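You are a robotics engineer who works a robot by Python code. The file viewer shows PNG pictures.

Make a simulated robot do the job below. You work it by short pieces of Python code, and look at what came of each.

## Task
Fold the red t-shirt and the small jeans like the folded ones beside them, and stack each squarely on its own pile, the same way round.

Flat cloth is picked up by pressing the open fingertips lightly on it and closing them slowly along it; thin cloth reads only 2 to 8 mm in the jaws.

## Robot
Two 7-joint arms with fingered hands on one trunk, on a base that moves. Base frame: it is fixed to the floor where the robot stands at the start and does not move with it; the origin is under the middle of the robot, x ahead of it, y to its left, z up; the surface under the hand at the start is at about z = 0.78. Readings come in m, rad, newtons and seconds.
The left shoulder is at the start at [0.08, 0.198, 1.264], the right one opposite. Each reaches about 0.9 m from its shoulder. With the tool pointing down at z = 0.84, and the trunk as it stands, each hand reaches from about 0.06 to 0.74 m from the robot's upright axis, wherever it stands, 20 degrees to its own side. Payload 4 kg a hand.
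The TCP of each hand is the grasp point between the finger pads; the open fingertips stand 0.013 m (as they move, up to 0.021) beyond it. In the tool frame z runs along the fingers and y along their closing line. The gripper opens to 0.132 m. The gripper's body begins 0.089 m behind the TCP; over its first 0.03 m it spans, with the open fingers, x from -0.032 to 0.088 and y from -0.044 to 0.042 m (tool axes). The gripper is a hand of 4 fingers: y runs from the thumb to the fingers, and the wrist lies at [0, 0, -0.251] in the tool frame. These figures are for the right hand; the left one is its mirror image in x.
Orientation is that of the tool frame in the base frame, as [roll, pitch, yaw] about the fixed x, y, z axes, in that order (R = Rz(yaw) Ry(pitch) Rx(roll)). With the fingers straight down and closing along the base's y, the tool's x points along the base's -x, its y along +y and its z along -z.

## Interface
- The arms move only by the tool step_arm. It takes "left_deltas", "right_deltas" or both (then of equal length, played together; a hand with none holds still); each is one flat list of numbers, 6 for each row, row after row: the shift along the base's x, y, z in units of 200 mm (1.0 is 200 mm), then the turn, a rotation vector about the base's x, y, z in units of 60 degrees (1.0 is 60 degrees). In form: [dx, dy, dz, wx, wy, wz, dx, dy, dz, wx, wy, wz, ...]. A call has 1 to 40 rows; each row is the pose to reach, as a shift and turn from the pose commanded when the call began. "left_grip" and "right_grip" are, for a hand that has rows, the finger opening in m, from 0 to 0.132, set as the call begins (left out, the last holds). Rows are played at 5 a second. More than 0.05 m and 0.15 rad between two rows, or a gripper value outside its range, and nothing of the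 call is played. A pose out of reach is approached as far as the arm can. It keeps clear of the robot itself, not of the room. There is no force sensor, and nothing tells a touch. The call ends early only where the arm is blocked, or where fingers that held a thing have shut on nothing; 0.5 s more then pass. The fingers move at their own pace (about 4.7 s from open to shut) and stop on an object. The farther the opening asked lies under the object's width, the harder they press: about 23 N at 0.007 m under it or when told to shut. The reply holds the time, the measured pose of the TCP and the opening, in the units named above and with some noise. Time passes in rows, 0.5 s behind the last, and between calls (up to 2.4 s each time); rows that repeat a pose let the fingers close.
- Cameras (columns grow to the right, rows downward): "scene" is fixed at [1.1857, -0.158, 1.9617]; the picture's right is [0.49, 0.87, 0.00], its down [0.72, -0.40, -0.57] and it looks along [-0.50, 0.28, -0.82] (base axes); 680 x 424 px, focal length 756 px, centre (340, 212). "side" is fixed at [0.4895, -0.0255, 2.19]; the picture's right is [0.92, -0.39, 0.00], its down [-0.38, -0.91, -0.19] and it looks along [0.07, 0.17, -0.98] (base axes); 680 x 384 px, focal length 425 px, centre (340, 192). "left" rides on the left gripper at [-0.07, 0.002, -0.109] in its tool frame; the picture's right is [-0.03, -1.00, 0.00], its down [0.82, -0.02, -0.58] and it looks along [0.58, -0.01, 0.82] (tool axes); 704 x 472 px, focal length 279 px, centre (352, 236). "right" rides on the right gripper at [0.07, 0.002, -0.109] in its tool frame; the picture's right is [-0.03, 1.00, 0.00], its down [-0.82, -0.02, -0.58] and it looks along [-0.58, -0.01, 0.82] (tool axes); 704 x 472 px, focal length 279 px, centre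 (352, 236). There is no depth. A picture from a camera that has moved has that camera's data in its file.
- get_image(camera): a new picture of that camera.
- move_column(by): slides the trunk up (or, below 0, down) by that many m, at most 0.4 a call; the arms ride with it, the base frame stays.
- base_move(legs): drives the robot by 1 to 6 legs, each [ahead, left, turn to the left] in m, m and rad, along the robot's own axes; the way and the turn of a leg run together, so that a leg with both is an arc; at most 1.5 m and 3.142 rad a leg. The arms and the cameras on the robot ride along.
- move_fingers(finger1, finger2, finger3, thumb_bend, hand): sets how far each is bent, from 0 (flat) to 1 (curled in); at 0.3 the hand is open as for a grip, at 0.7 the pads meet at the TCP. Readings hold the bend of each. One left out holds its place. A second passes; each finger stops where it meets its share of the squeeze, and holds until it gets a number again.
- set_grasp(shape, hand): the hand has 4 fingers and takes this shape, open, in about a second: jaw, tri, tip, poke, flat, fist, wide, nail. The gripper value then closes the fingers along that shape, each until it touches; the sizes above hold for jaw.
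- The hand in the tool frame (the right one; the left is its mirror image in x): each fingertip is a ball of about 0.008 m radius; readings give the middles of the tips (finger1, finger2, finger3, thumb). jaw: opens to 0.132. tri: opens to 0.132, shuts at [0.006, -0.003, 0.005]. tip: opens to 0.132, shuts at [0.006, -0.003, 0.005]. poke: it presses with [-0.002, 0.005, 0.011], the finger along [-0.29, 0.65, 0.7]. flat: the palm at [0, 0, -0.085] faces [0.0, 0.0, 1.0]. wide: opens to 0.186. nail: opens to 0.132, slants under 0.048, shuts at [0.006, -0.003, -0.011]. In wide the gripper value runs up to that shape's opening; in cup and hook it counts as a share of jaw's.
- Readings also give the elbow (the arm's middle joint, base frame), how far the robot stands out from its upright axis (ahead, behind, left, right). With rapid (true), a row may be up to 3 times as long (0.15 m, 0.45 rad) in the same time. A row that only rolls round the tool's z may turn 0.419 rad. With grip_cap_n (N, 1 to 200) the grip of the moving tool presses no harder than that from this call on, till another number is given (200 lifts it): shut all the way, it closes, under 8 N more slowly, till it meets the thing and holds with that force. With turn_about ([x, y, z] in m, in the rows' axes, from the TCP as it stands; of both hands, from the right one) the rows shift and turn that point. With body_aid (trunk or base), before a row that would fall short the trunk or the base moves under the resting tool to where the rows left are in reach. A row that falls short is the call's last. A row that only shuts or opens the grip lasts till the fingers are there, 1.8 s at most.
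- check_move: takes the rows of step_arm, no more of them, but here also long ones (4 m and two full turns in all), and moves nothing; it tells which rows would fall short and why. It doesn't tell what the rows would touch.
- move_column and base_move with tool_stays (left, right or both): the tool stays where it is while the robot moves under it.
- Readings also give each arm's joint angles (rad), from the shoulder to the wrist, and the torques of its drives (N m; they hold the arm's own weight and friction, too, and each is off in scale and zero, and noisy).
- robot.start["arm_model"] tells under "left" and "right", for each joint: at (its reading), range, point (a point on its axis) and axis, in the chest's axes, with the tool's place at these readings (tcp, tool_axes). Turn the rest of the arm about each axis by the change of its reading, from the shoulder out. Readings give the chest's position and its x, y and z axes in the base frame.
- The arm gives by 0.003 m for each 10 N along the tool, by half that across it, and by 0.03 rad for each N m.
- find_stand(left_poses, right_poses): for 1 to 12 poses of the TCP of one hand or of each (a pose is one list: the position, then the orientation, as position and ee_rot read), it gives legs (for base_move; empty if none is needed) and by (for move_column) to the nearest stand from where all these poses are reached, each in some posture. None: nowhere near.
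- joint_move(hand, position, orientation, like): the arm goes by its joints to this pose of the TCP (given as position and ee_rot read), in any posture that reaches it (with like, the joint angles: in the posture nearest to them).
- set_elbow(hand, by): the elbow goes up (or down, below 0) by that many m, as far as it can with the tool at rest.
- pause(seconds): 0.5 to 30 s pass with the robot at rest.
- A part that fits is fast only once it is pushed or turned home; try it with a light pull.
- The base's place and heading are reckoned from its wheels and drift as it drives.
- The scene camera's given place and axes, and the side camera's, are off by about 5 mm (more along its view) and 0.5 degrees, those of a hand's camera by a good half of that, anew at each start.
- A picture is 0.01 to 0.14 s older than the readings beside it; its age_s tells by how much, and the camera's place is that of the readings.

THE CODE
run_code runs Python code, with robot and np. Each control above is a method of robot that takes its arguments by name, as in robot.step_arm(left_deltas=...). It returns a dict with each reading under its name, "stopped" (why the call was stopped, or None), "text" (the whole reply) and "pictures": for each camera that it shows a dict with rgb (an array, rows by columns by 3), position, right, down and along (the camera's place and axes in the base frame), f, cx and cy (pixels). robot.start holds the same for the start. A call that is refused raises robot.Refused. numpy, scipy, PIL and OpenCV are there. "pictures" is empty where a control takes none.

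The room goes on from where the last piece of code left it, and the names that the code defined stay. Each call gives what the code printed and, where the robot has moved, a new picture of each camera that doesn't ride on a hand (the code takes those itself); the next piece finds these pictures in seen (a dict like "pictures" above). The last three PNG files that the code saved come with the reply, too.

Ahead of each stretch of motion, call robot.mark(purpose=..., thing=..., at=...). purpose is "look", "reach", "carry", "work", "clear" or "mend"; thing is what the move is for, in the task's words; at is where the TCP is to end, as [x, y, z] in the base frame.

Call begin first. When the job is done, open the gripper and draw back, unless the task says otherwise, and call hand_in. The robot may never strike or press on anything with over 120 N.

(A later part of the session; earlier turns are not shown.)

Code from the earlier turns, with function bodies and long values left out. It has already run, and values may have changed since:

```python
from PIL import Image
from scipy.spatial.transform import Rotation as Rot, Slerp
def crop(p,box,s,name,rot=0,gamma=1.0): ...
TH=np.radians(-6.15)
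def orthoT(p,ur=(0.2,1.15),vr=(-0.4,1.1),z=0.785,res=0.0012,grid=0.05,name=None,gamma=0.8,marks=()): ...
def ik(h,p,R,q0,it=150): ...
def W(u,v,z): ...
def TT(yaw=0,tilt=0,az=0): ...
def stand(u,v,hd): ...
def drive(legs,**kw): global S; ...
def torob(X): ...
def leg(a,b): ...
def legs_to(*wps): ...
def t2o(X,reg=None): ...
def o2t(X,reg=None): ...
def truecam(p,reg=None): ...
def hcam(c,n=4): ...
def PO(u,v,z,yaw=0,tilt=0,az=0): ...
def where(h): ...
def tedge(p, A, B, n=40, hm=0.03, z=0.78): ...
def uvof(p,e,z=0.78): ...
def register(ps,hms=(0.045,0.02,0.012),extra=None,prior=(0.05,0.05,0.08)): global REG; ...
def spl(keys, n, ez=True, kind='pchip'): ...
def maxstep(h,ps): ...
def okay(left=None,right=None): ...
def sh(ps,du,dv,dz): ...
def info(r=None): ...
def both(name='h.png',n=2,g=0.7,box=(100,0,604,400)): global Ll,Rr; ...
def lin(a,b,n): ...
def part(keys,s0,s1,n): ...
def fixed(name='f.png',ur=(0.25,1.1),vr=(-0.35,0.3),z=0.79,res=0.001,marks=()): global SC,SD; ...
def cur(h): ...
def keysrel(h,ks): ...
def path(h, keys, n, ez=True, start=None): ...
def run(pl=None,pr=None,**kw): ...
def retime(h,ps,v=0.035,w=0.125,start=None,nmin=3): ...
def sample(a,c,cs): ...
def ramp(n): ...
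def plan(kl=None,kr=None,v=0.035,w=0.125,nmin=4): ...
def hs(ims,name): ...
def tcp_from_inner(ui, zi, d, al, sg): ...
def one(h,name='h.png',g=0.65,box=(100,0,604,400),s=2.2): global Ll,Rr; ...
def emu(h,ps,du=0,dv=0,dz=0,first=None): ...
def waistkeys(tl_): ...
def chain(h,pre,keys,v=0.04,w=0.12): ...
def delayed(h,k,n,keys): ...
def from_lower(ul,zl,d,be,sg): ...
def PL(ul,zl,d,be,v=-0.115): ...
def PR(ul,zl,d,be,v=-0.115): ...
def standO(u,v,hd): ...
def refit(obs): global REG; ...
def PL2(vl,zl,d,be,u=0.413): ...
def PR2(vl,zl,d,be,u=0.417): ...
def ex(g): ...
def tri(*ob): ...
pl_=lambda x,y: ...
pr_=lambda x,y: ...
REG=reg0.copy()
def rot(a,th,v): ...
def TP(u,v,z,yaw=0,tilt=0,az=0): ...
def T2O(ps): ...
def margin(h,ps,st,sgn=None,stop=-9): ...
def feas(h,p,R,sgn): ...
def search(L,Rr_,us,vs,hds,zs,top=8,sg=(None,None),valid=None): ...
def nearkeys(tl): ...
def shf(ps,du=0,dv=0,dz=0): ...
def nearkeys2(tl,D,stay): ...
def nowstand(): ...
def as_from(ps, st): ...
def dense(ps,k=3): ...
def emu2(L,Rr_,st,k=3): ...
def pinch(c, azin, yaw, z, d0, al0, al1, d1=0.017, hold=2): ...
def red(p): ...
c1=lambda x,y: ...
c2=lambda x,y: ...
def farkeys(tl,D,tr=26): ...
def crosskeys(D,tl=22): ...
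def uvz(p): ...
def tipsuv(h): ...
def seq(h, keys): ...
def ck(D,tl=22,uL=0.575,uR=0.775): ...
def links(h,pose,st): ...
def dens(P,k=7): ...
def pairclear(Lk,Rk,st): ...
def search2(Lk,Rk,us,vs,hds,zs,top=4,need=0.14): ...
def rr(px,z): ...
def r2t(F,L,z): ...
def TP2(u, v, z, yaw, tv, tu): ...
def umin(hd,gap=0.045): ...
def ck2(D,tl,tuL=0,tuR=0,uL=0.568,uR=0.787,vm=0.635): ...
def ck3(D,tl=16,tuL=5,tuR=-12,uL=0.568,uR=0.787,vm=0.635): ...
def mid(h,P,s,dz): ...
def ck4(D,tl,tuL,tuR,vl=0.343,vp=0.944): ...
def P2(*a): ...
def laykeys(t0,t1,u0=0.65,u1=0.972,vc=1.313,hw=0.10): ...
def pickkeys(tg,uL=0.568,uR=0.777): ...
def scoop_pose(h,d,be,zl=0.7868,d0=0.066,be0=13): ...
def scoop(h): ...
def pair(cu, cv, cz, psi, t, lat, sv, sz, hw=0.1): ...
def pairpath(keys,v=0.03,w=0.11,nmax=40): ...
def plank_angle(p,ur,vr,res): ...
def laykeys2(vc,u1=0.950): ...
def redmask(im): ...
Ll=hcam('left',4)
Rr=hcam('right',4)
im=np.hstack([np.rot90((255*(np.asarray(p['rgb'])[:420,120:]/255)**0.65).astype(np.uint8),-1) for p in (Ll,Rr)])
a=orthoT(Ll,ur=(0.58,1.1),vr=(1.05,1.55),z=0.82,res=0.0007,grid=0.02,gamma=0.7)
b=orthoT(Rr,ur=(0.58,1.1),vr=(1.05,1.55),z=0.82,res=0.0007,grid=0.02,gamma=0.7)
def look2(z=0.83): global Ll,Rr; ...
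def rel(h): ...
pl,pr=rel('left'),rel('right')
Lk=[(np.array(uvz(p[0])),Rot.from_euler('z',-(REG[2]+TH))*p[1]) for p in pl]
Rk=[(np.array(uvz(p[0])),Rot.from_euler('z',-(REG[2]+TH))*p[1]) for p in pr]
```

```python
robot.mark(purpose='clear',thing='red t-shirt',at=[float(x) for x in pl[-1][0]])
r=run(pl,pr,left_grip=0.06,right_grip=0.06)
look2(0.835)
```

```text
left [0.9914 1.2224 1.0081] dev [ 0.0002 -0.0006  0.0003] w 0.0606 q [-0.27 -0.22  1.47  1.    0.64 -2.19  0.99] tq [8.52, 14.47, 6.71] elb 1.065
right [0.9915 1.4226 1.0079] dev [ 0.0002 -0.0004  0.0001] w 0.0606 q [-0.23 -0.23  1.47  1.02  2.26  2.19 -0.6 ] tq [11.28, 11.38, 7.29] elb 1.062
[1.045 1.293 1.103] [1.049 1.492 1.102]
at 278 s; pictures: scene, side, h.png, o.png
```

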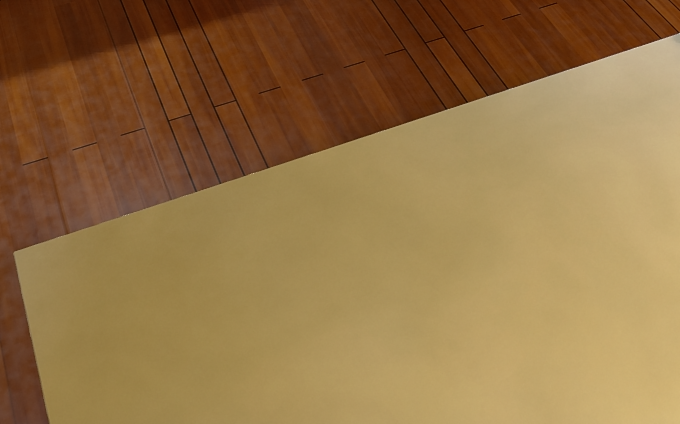

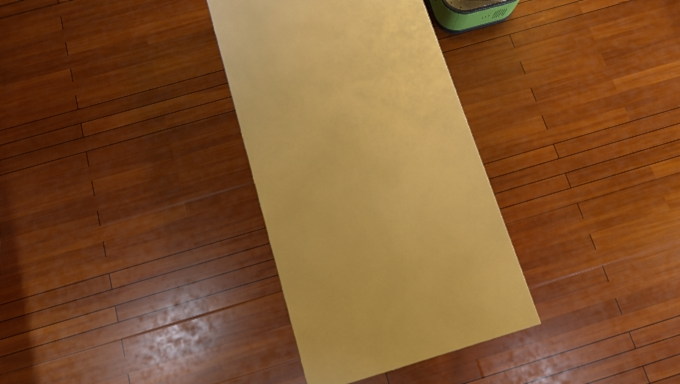

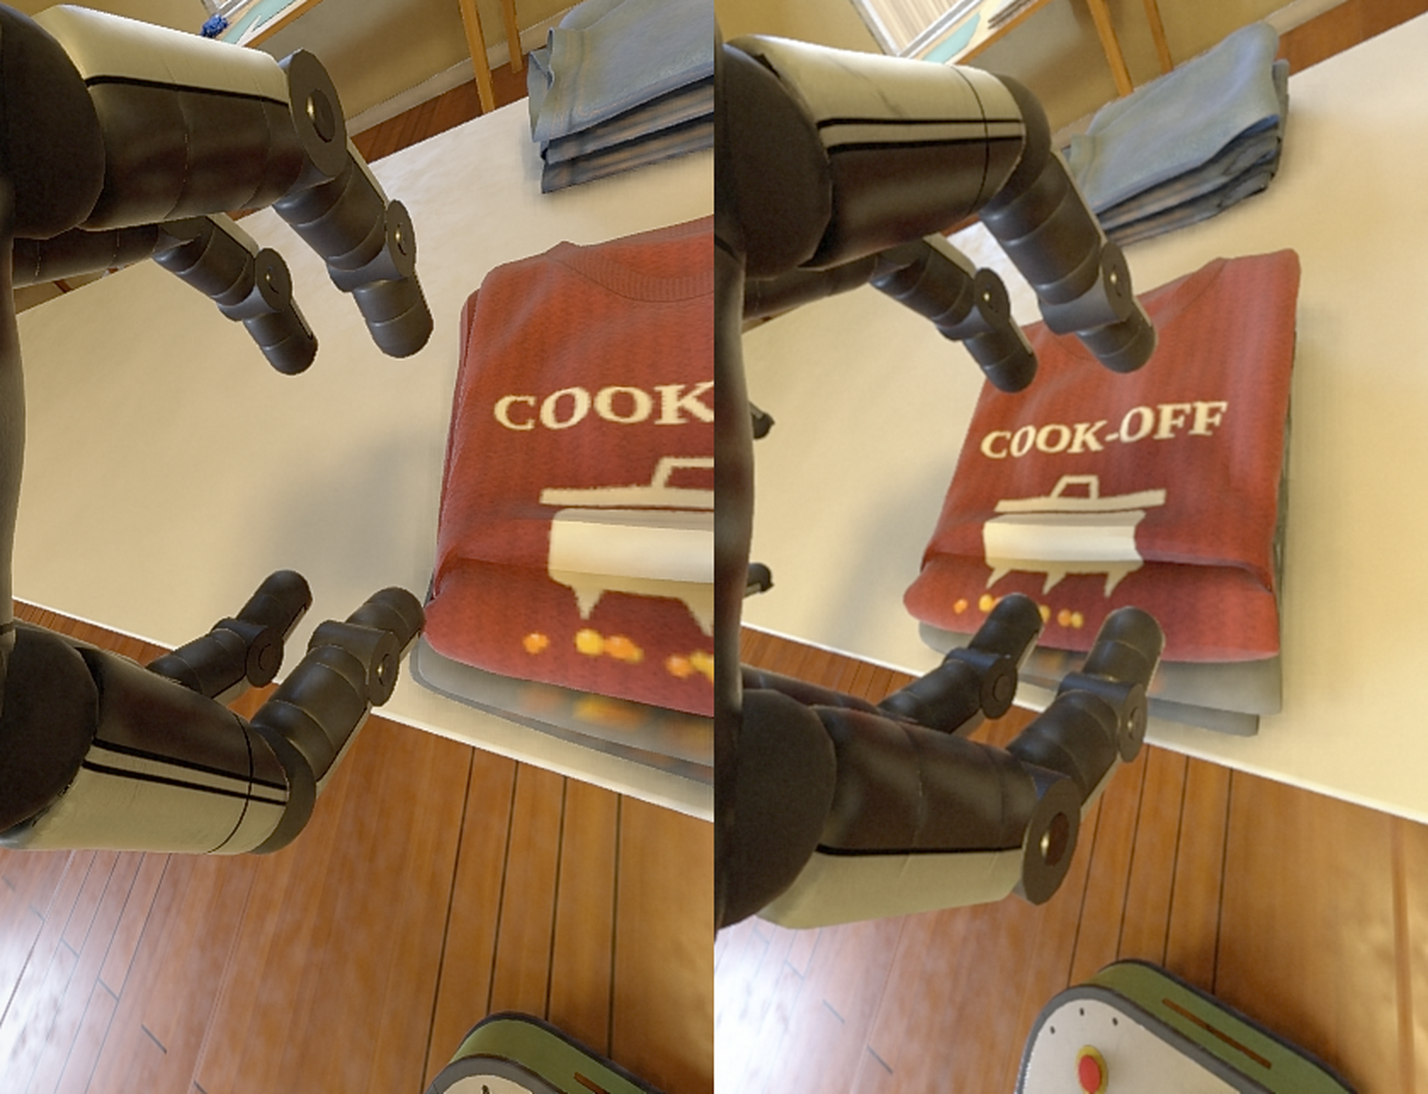

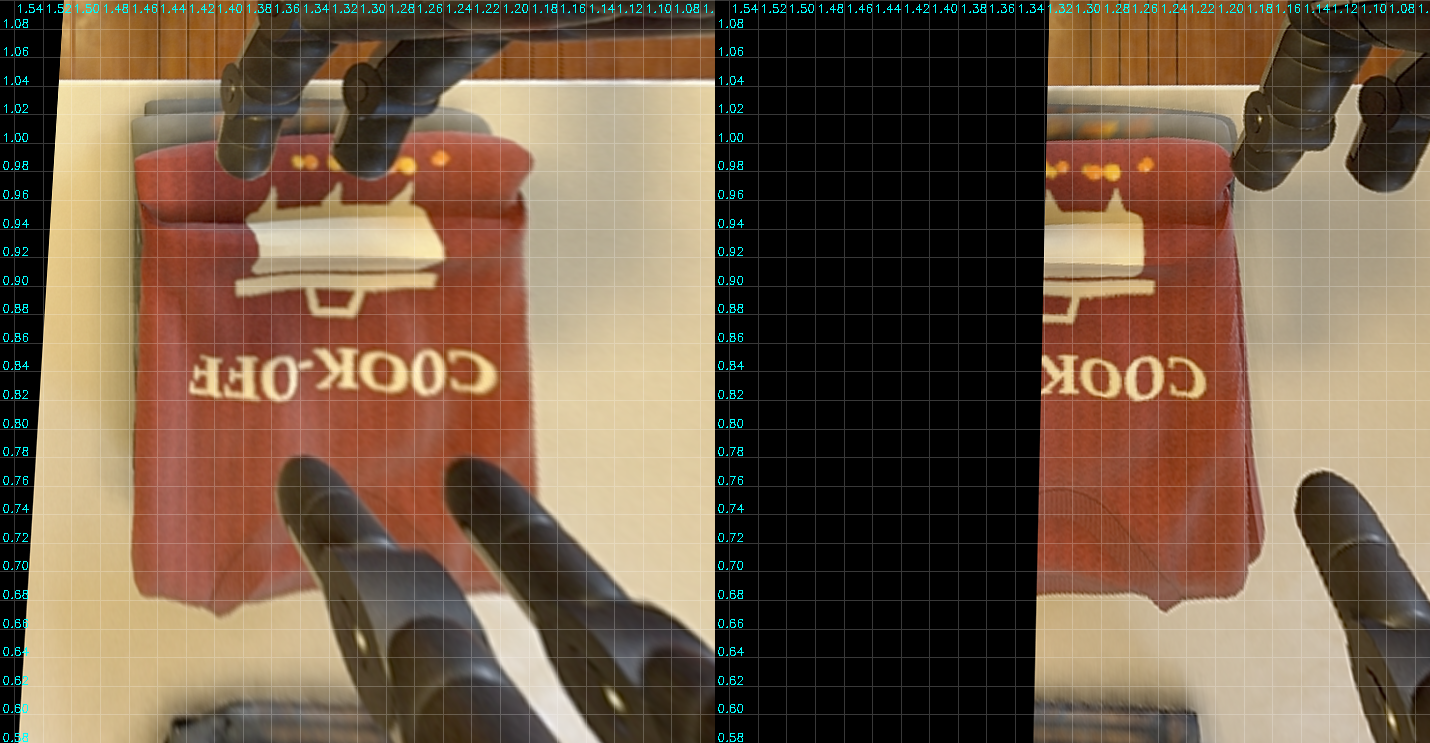

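```python
Ll=hcam('left',6); Rr=hcam('right',6)
def sweep(u,v,hu=0.012,hv=0.02,zs=np.arange(0.79,0.90,0.002)):
    sc=[]
    for z in zs:
        a=orthoT(Ll,ur=(u-hu,u+hu),vr=(v-hv,v+hv),z=z,res=0.001,grid=0,gamma=1)[...,1].astype(float); b=orthoT(Rr,ur=(u-hu,u+hu),vr=(v-hv,v+hv),z=z,res=0.001,grid=0,gamma=1)[...,1].astype(float)
        best=-1
        for s in (-4,-3,-2,-1,0,1,2,3,4):
            aa=a[4+s:a.shape[0]-4+s]; bb=b[4:-4]; aa=aa-aa.mean(); bb=bb-bb.mean(); best=max(best,(aa*bb).sum()/np.sqrt((aa**2).sum()*(bb**2).sum()+1e-9))
        sc.append(best)
    i=int(np.argmax(sc)); return round(zs[i],3),round(sc[i],2)
for nm,u,v in [('dots',0.99,1.265),('leg',0.965,1.275),('pot',0.935,1.255),('lid',0.905,1.25),('handle',0.89,1.30),('C',0.84,1.22),('O',0.84,1.27),('K',0.84,1.30)]:
    print(nm,sweep(u,v,hu=0.016))
crop(Ll,(330,0,560,200),5,'l.png',-90,0.6)
crop(Rr,(160,40,540,330),3.6,'r.png',-90,0.6)
```

```text
dots (np.float64(0.844), np.float64(0.9))
leg (np.float64(0.838), np.float64(0.86))
pot (np.float64(0.846), np.float64(0.93))
lid (np.float64(0.834), np.float64(0.92))
handle (np.float64(0.832), np.float64(0.96))
C (np.float64(0.834), np.float64(0.69))
O (np.float64(0.836), np.float64(0.83))
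K (np.float64(0.83), np.float64(0.96))
at 278 s; pictures: l.png, r.png
```

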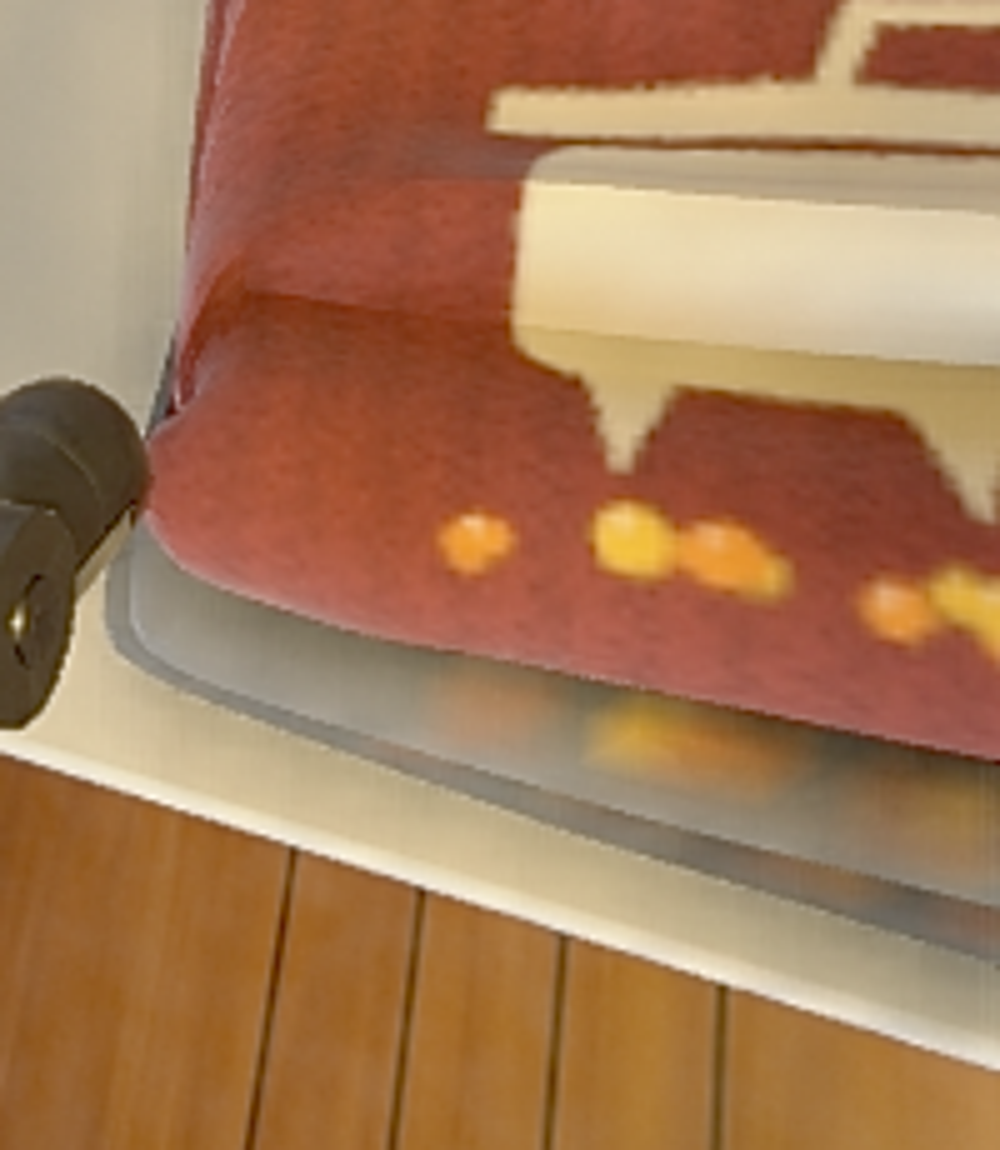

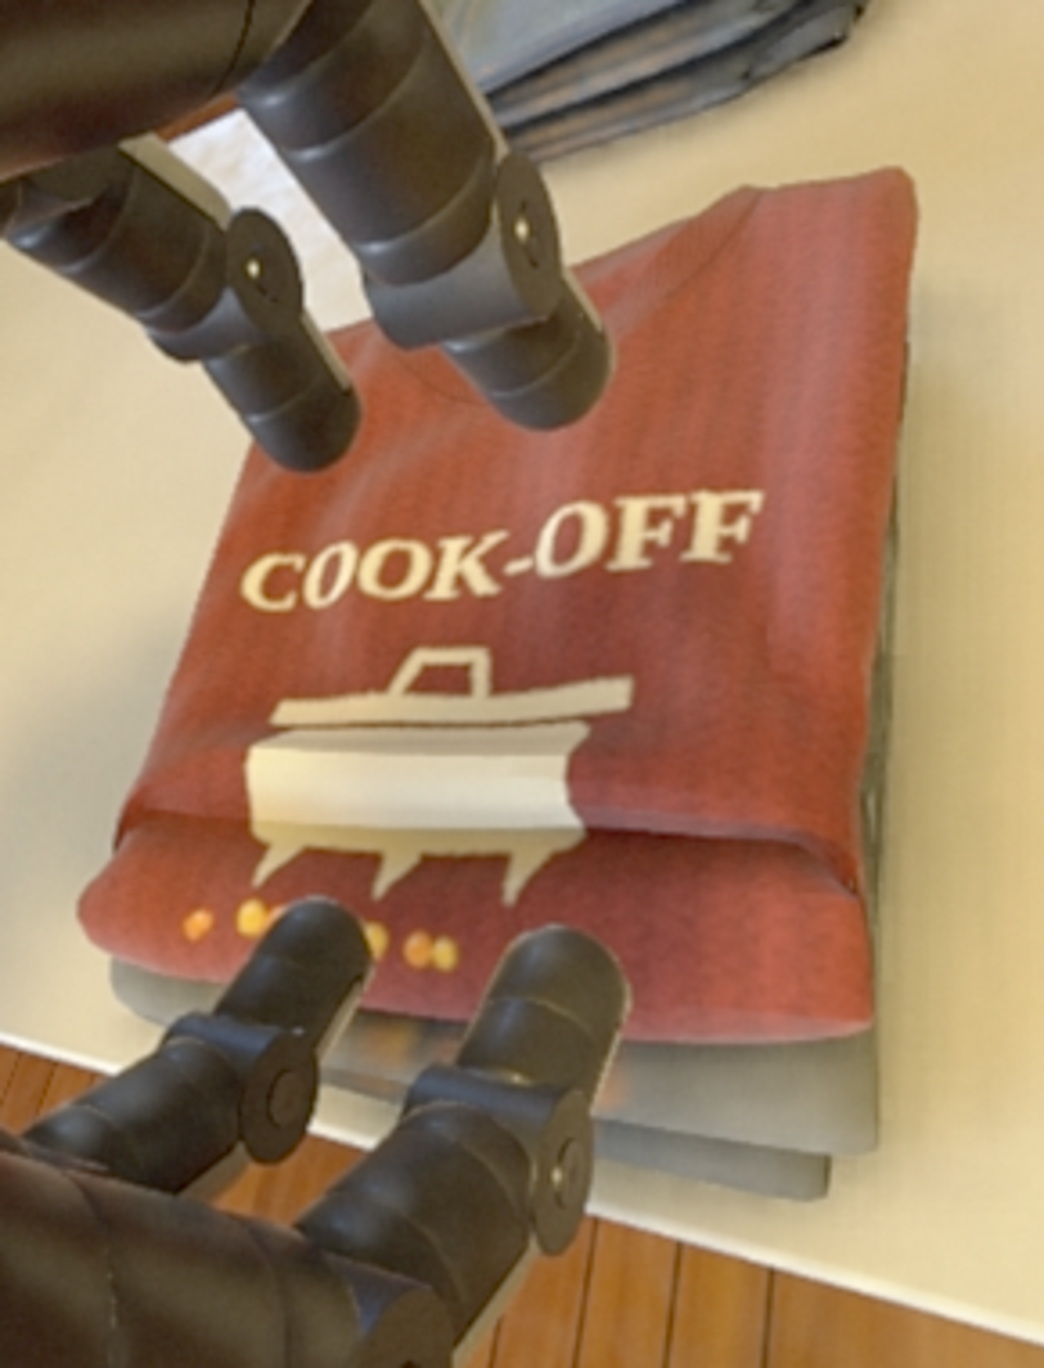

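```python
robot.mark(purpose='clear',thing='red t-shirt',at=[float(x) for x in PO(1.19,1.222,1.008)[0]])
r=drive([[-0.2,0,0]])
Ll=hcam('left',5); Rr=hcam('right',5)
crop(Ll,(60,0,420,260),4,'l.png',-90,0.65)
crop(Rr,(60,20,420,330),3.6,'r.png',-90,0.65)
```

```text
time 280.4 | stopped None
left_position [1.3914, 1.0794, 1.0084] | left_ee_rot [2.632, 0.002, -1.637] | left_grip_width 0.0606
left_joint angles [-0.274, -0.218, 1.47, 1.002, 0.634, -2.189, 0.991]
right_position [1.4039, 1.2786, 1.0084] | right_ee_rot [-2.63, -0.002, 1.51] | right_grip_width 0.0606
right_joint angles [-0.227, -0.23, 1.468, 1.021, 2.265, 2.187, -0.6]
robot x, y, heading [1.9805, 1.1303, 3.071] | chest position [1.9782, 1.1285, 1.2469]
at 280 s; pictures: scene, side, l.png, r.png
```

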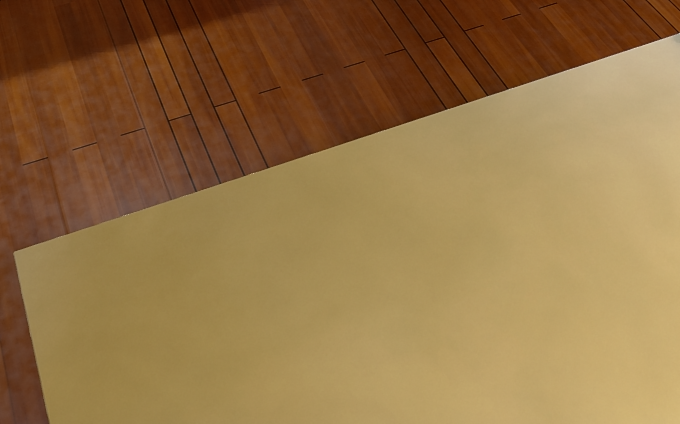

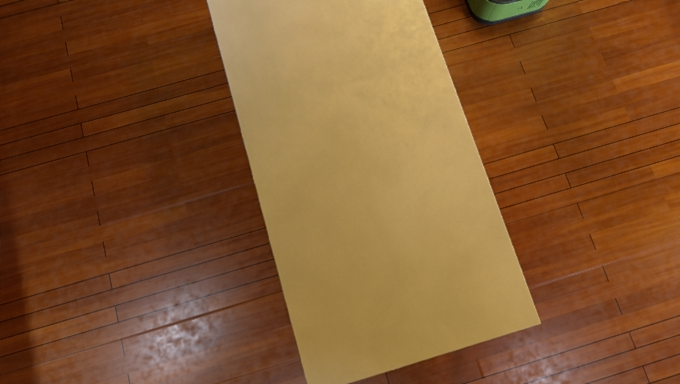

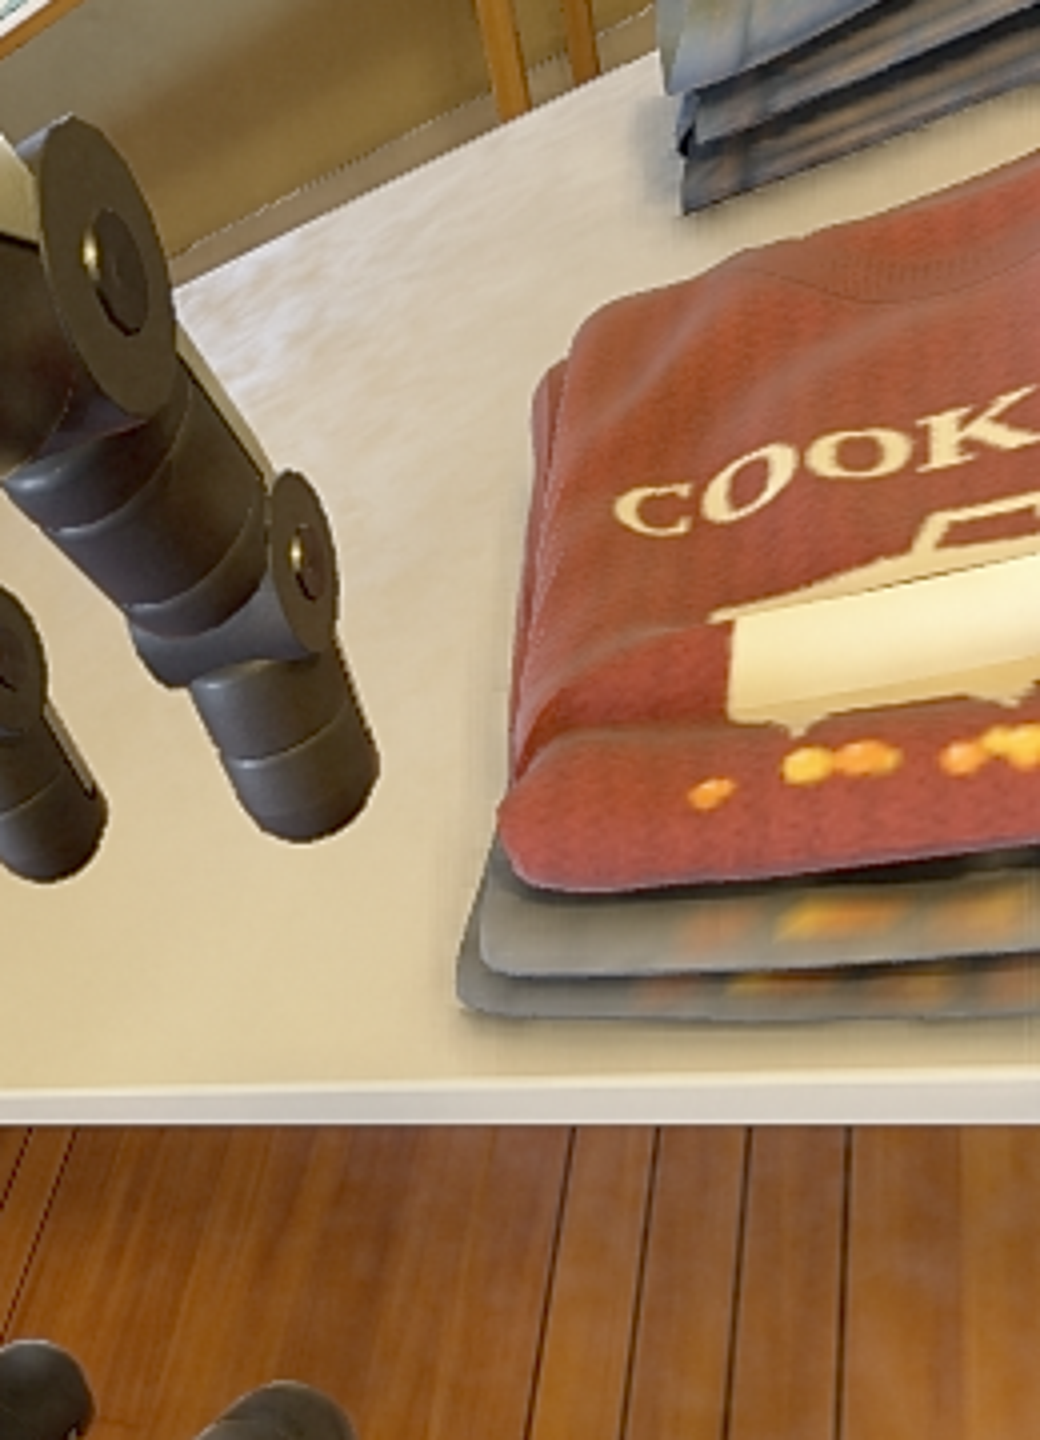

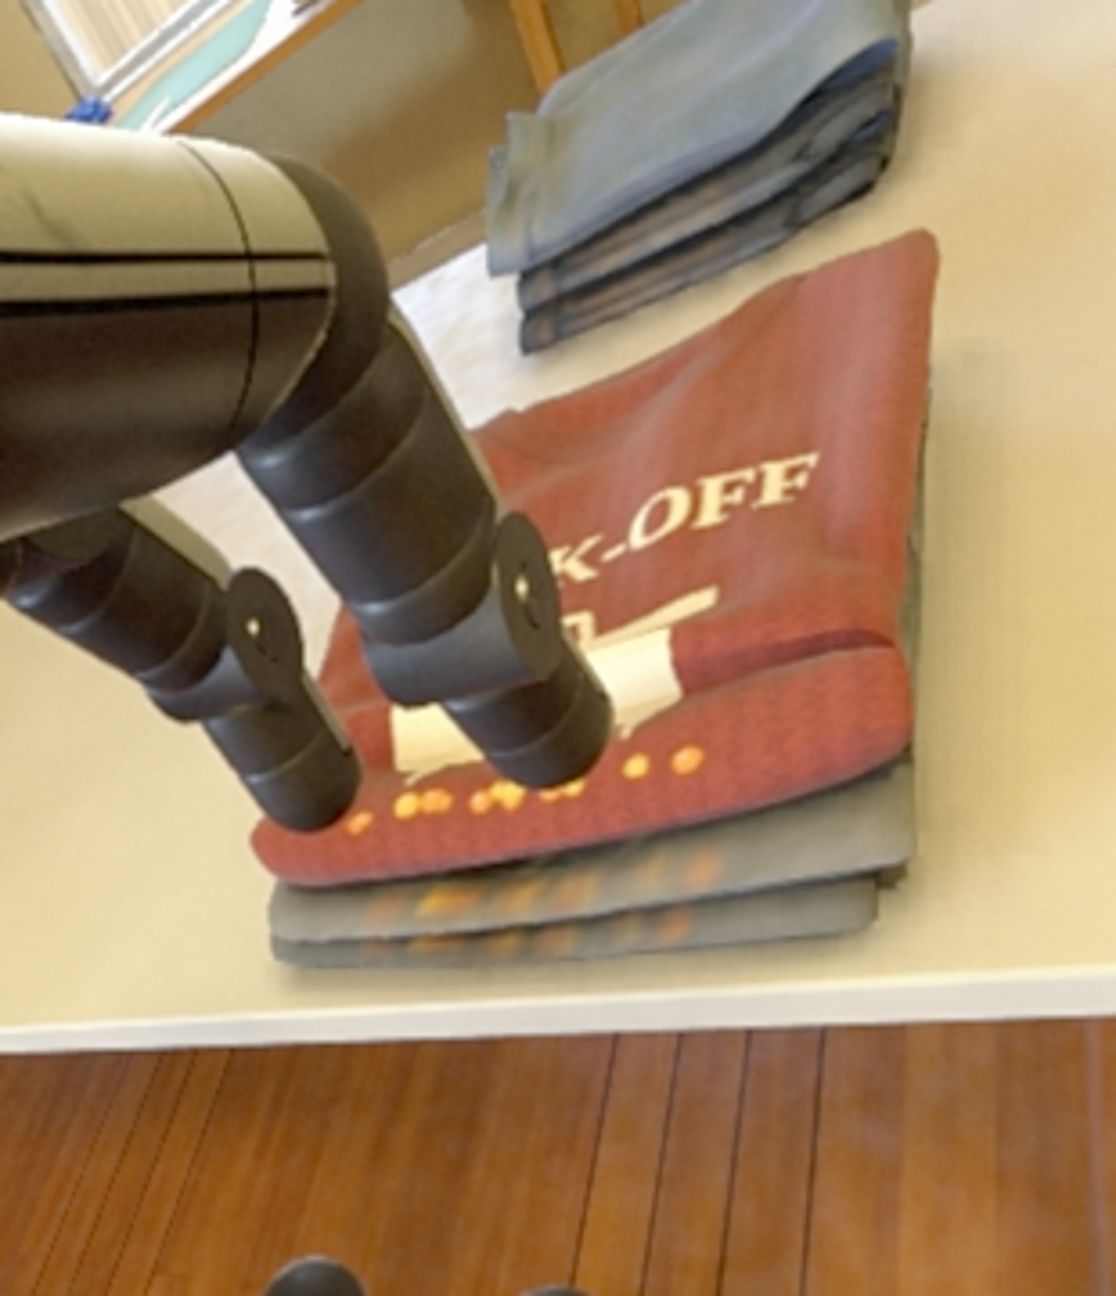

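Request:
hand_in()

```text
Handed in.
```

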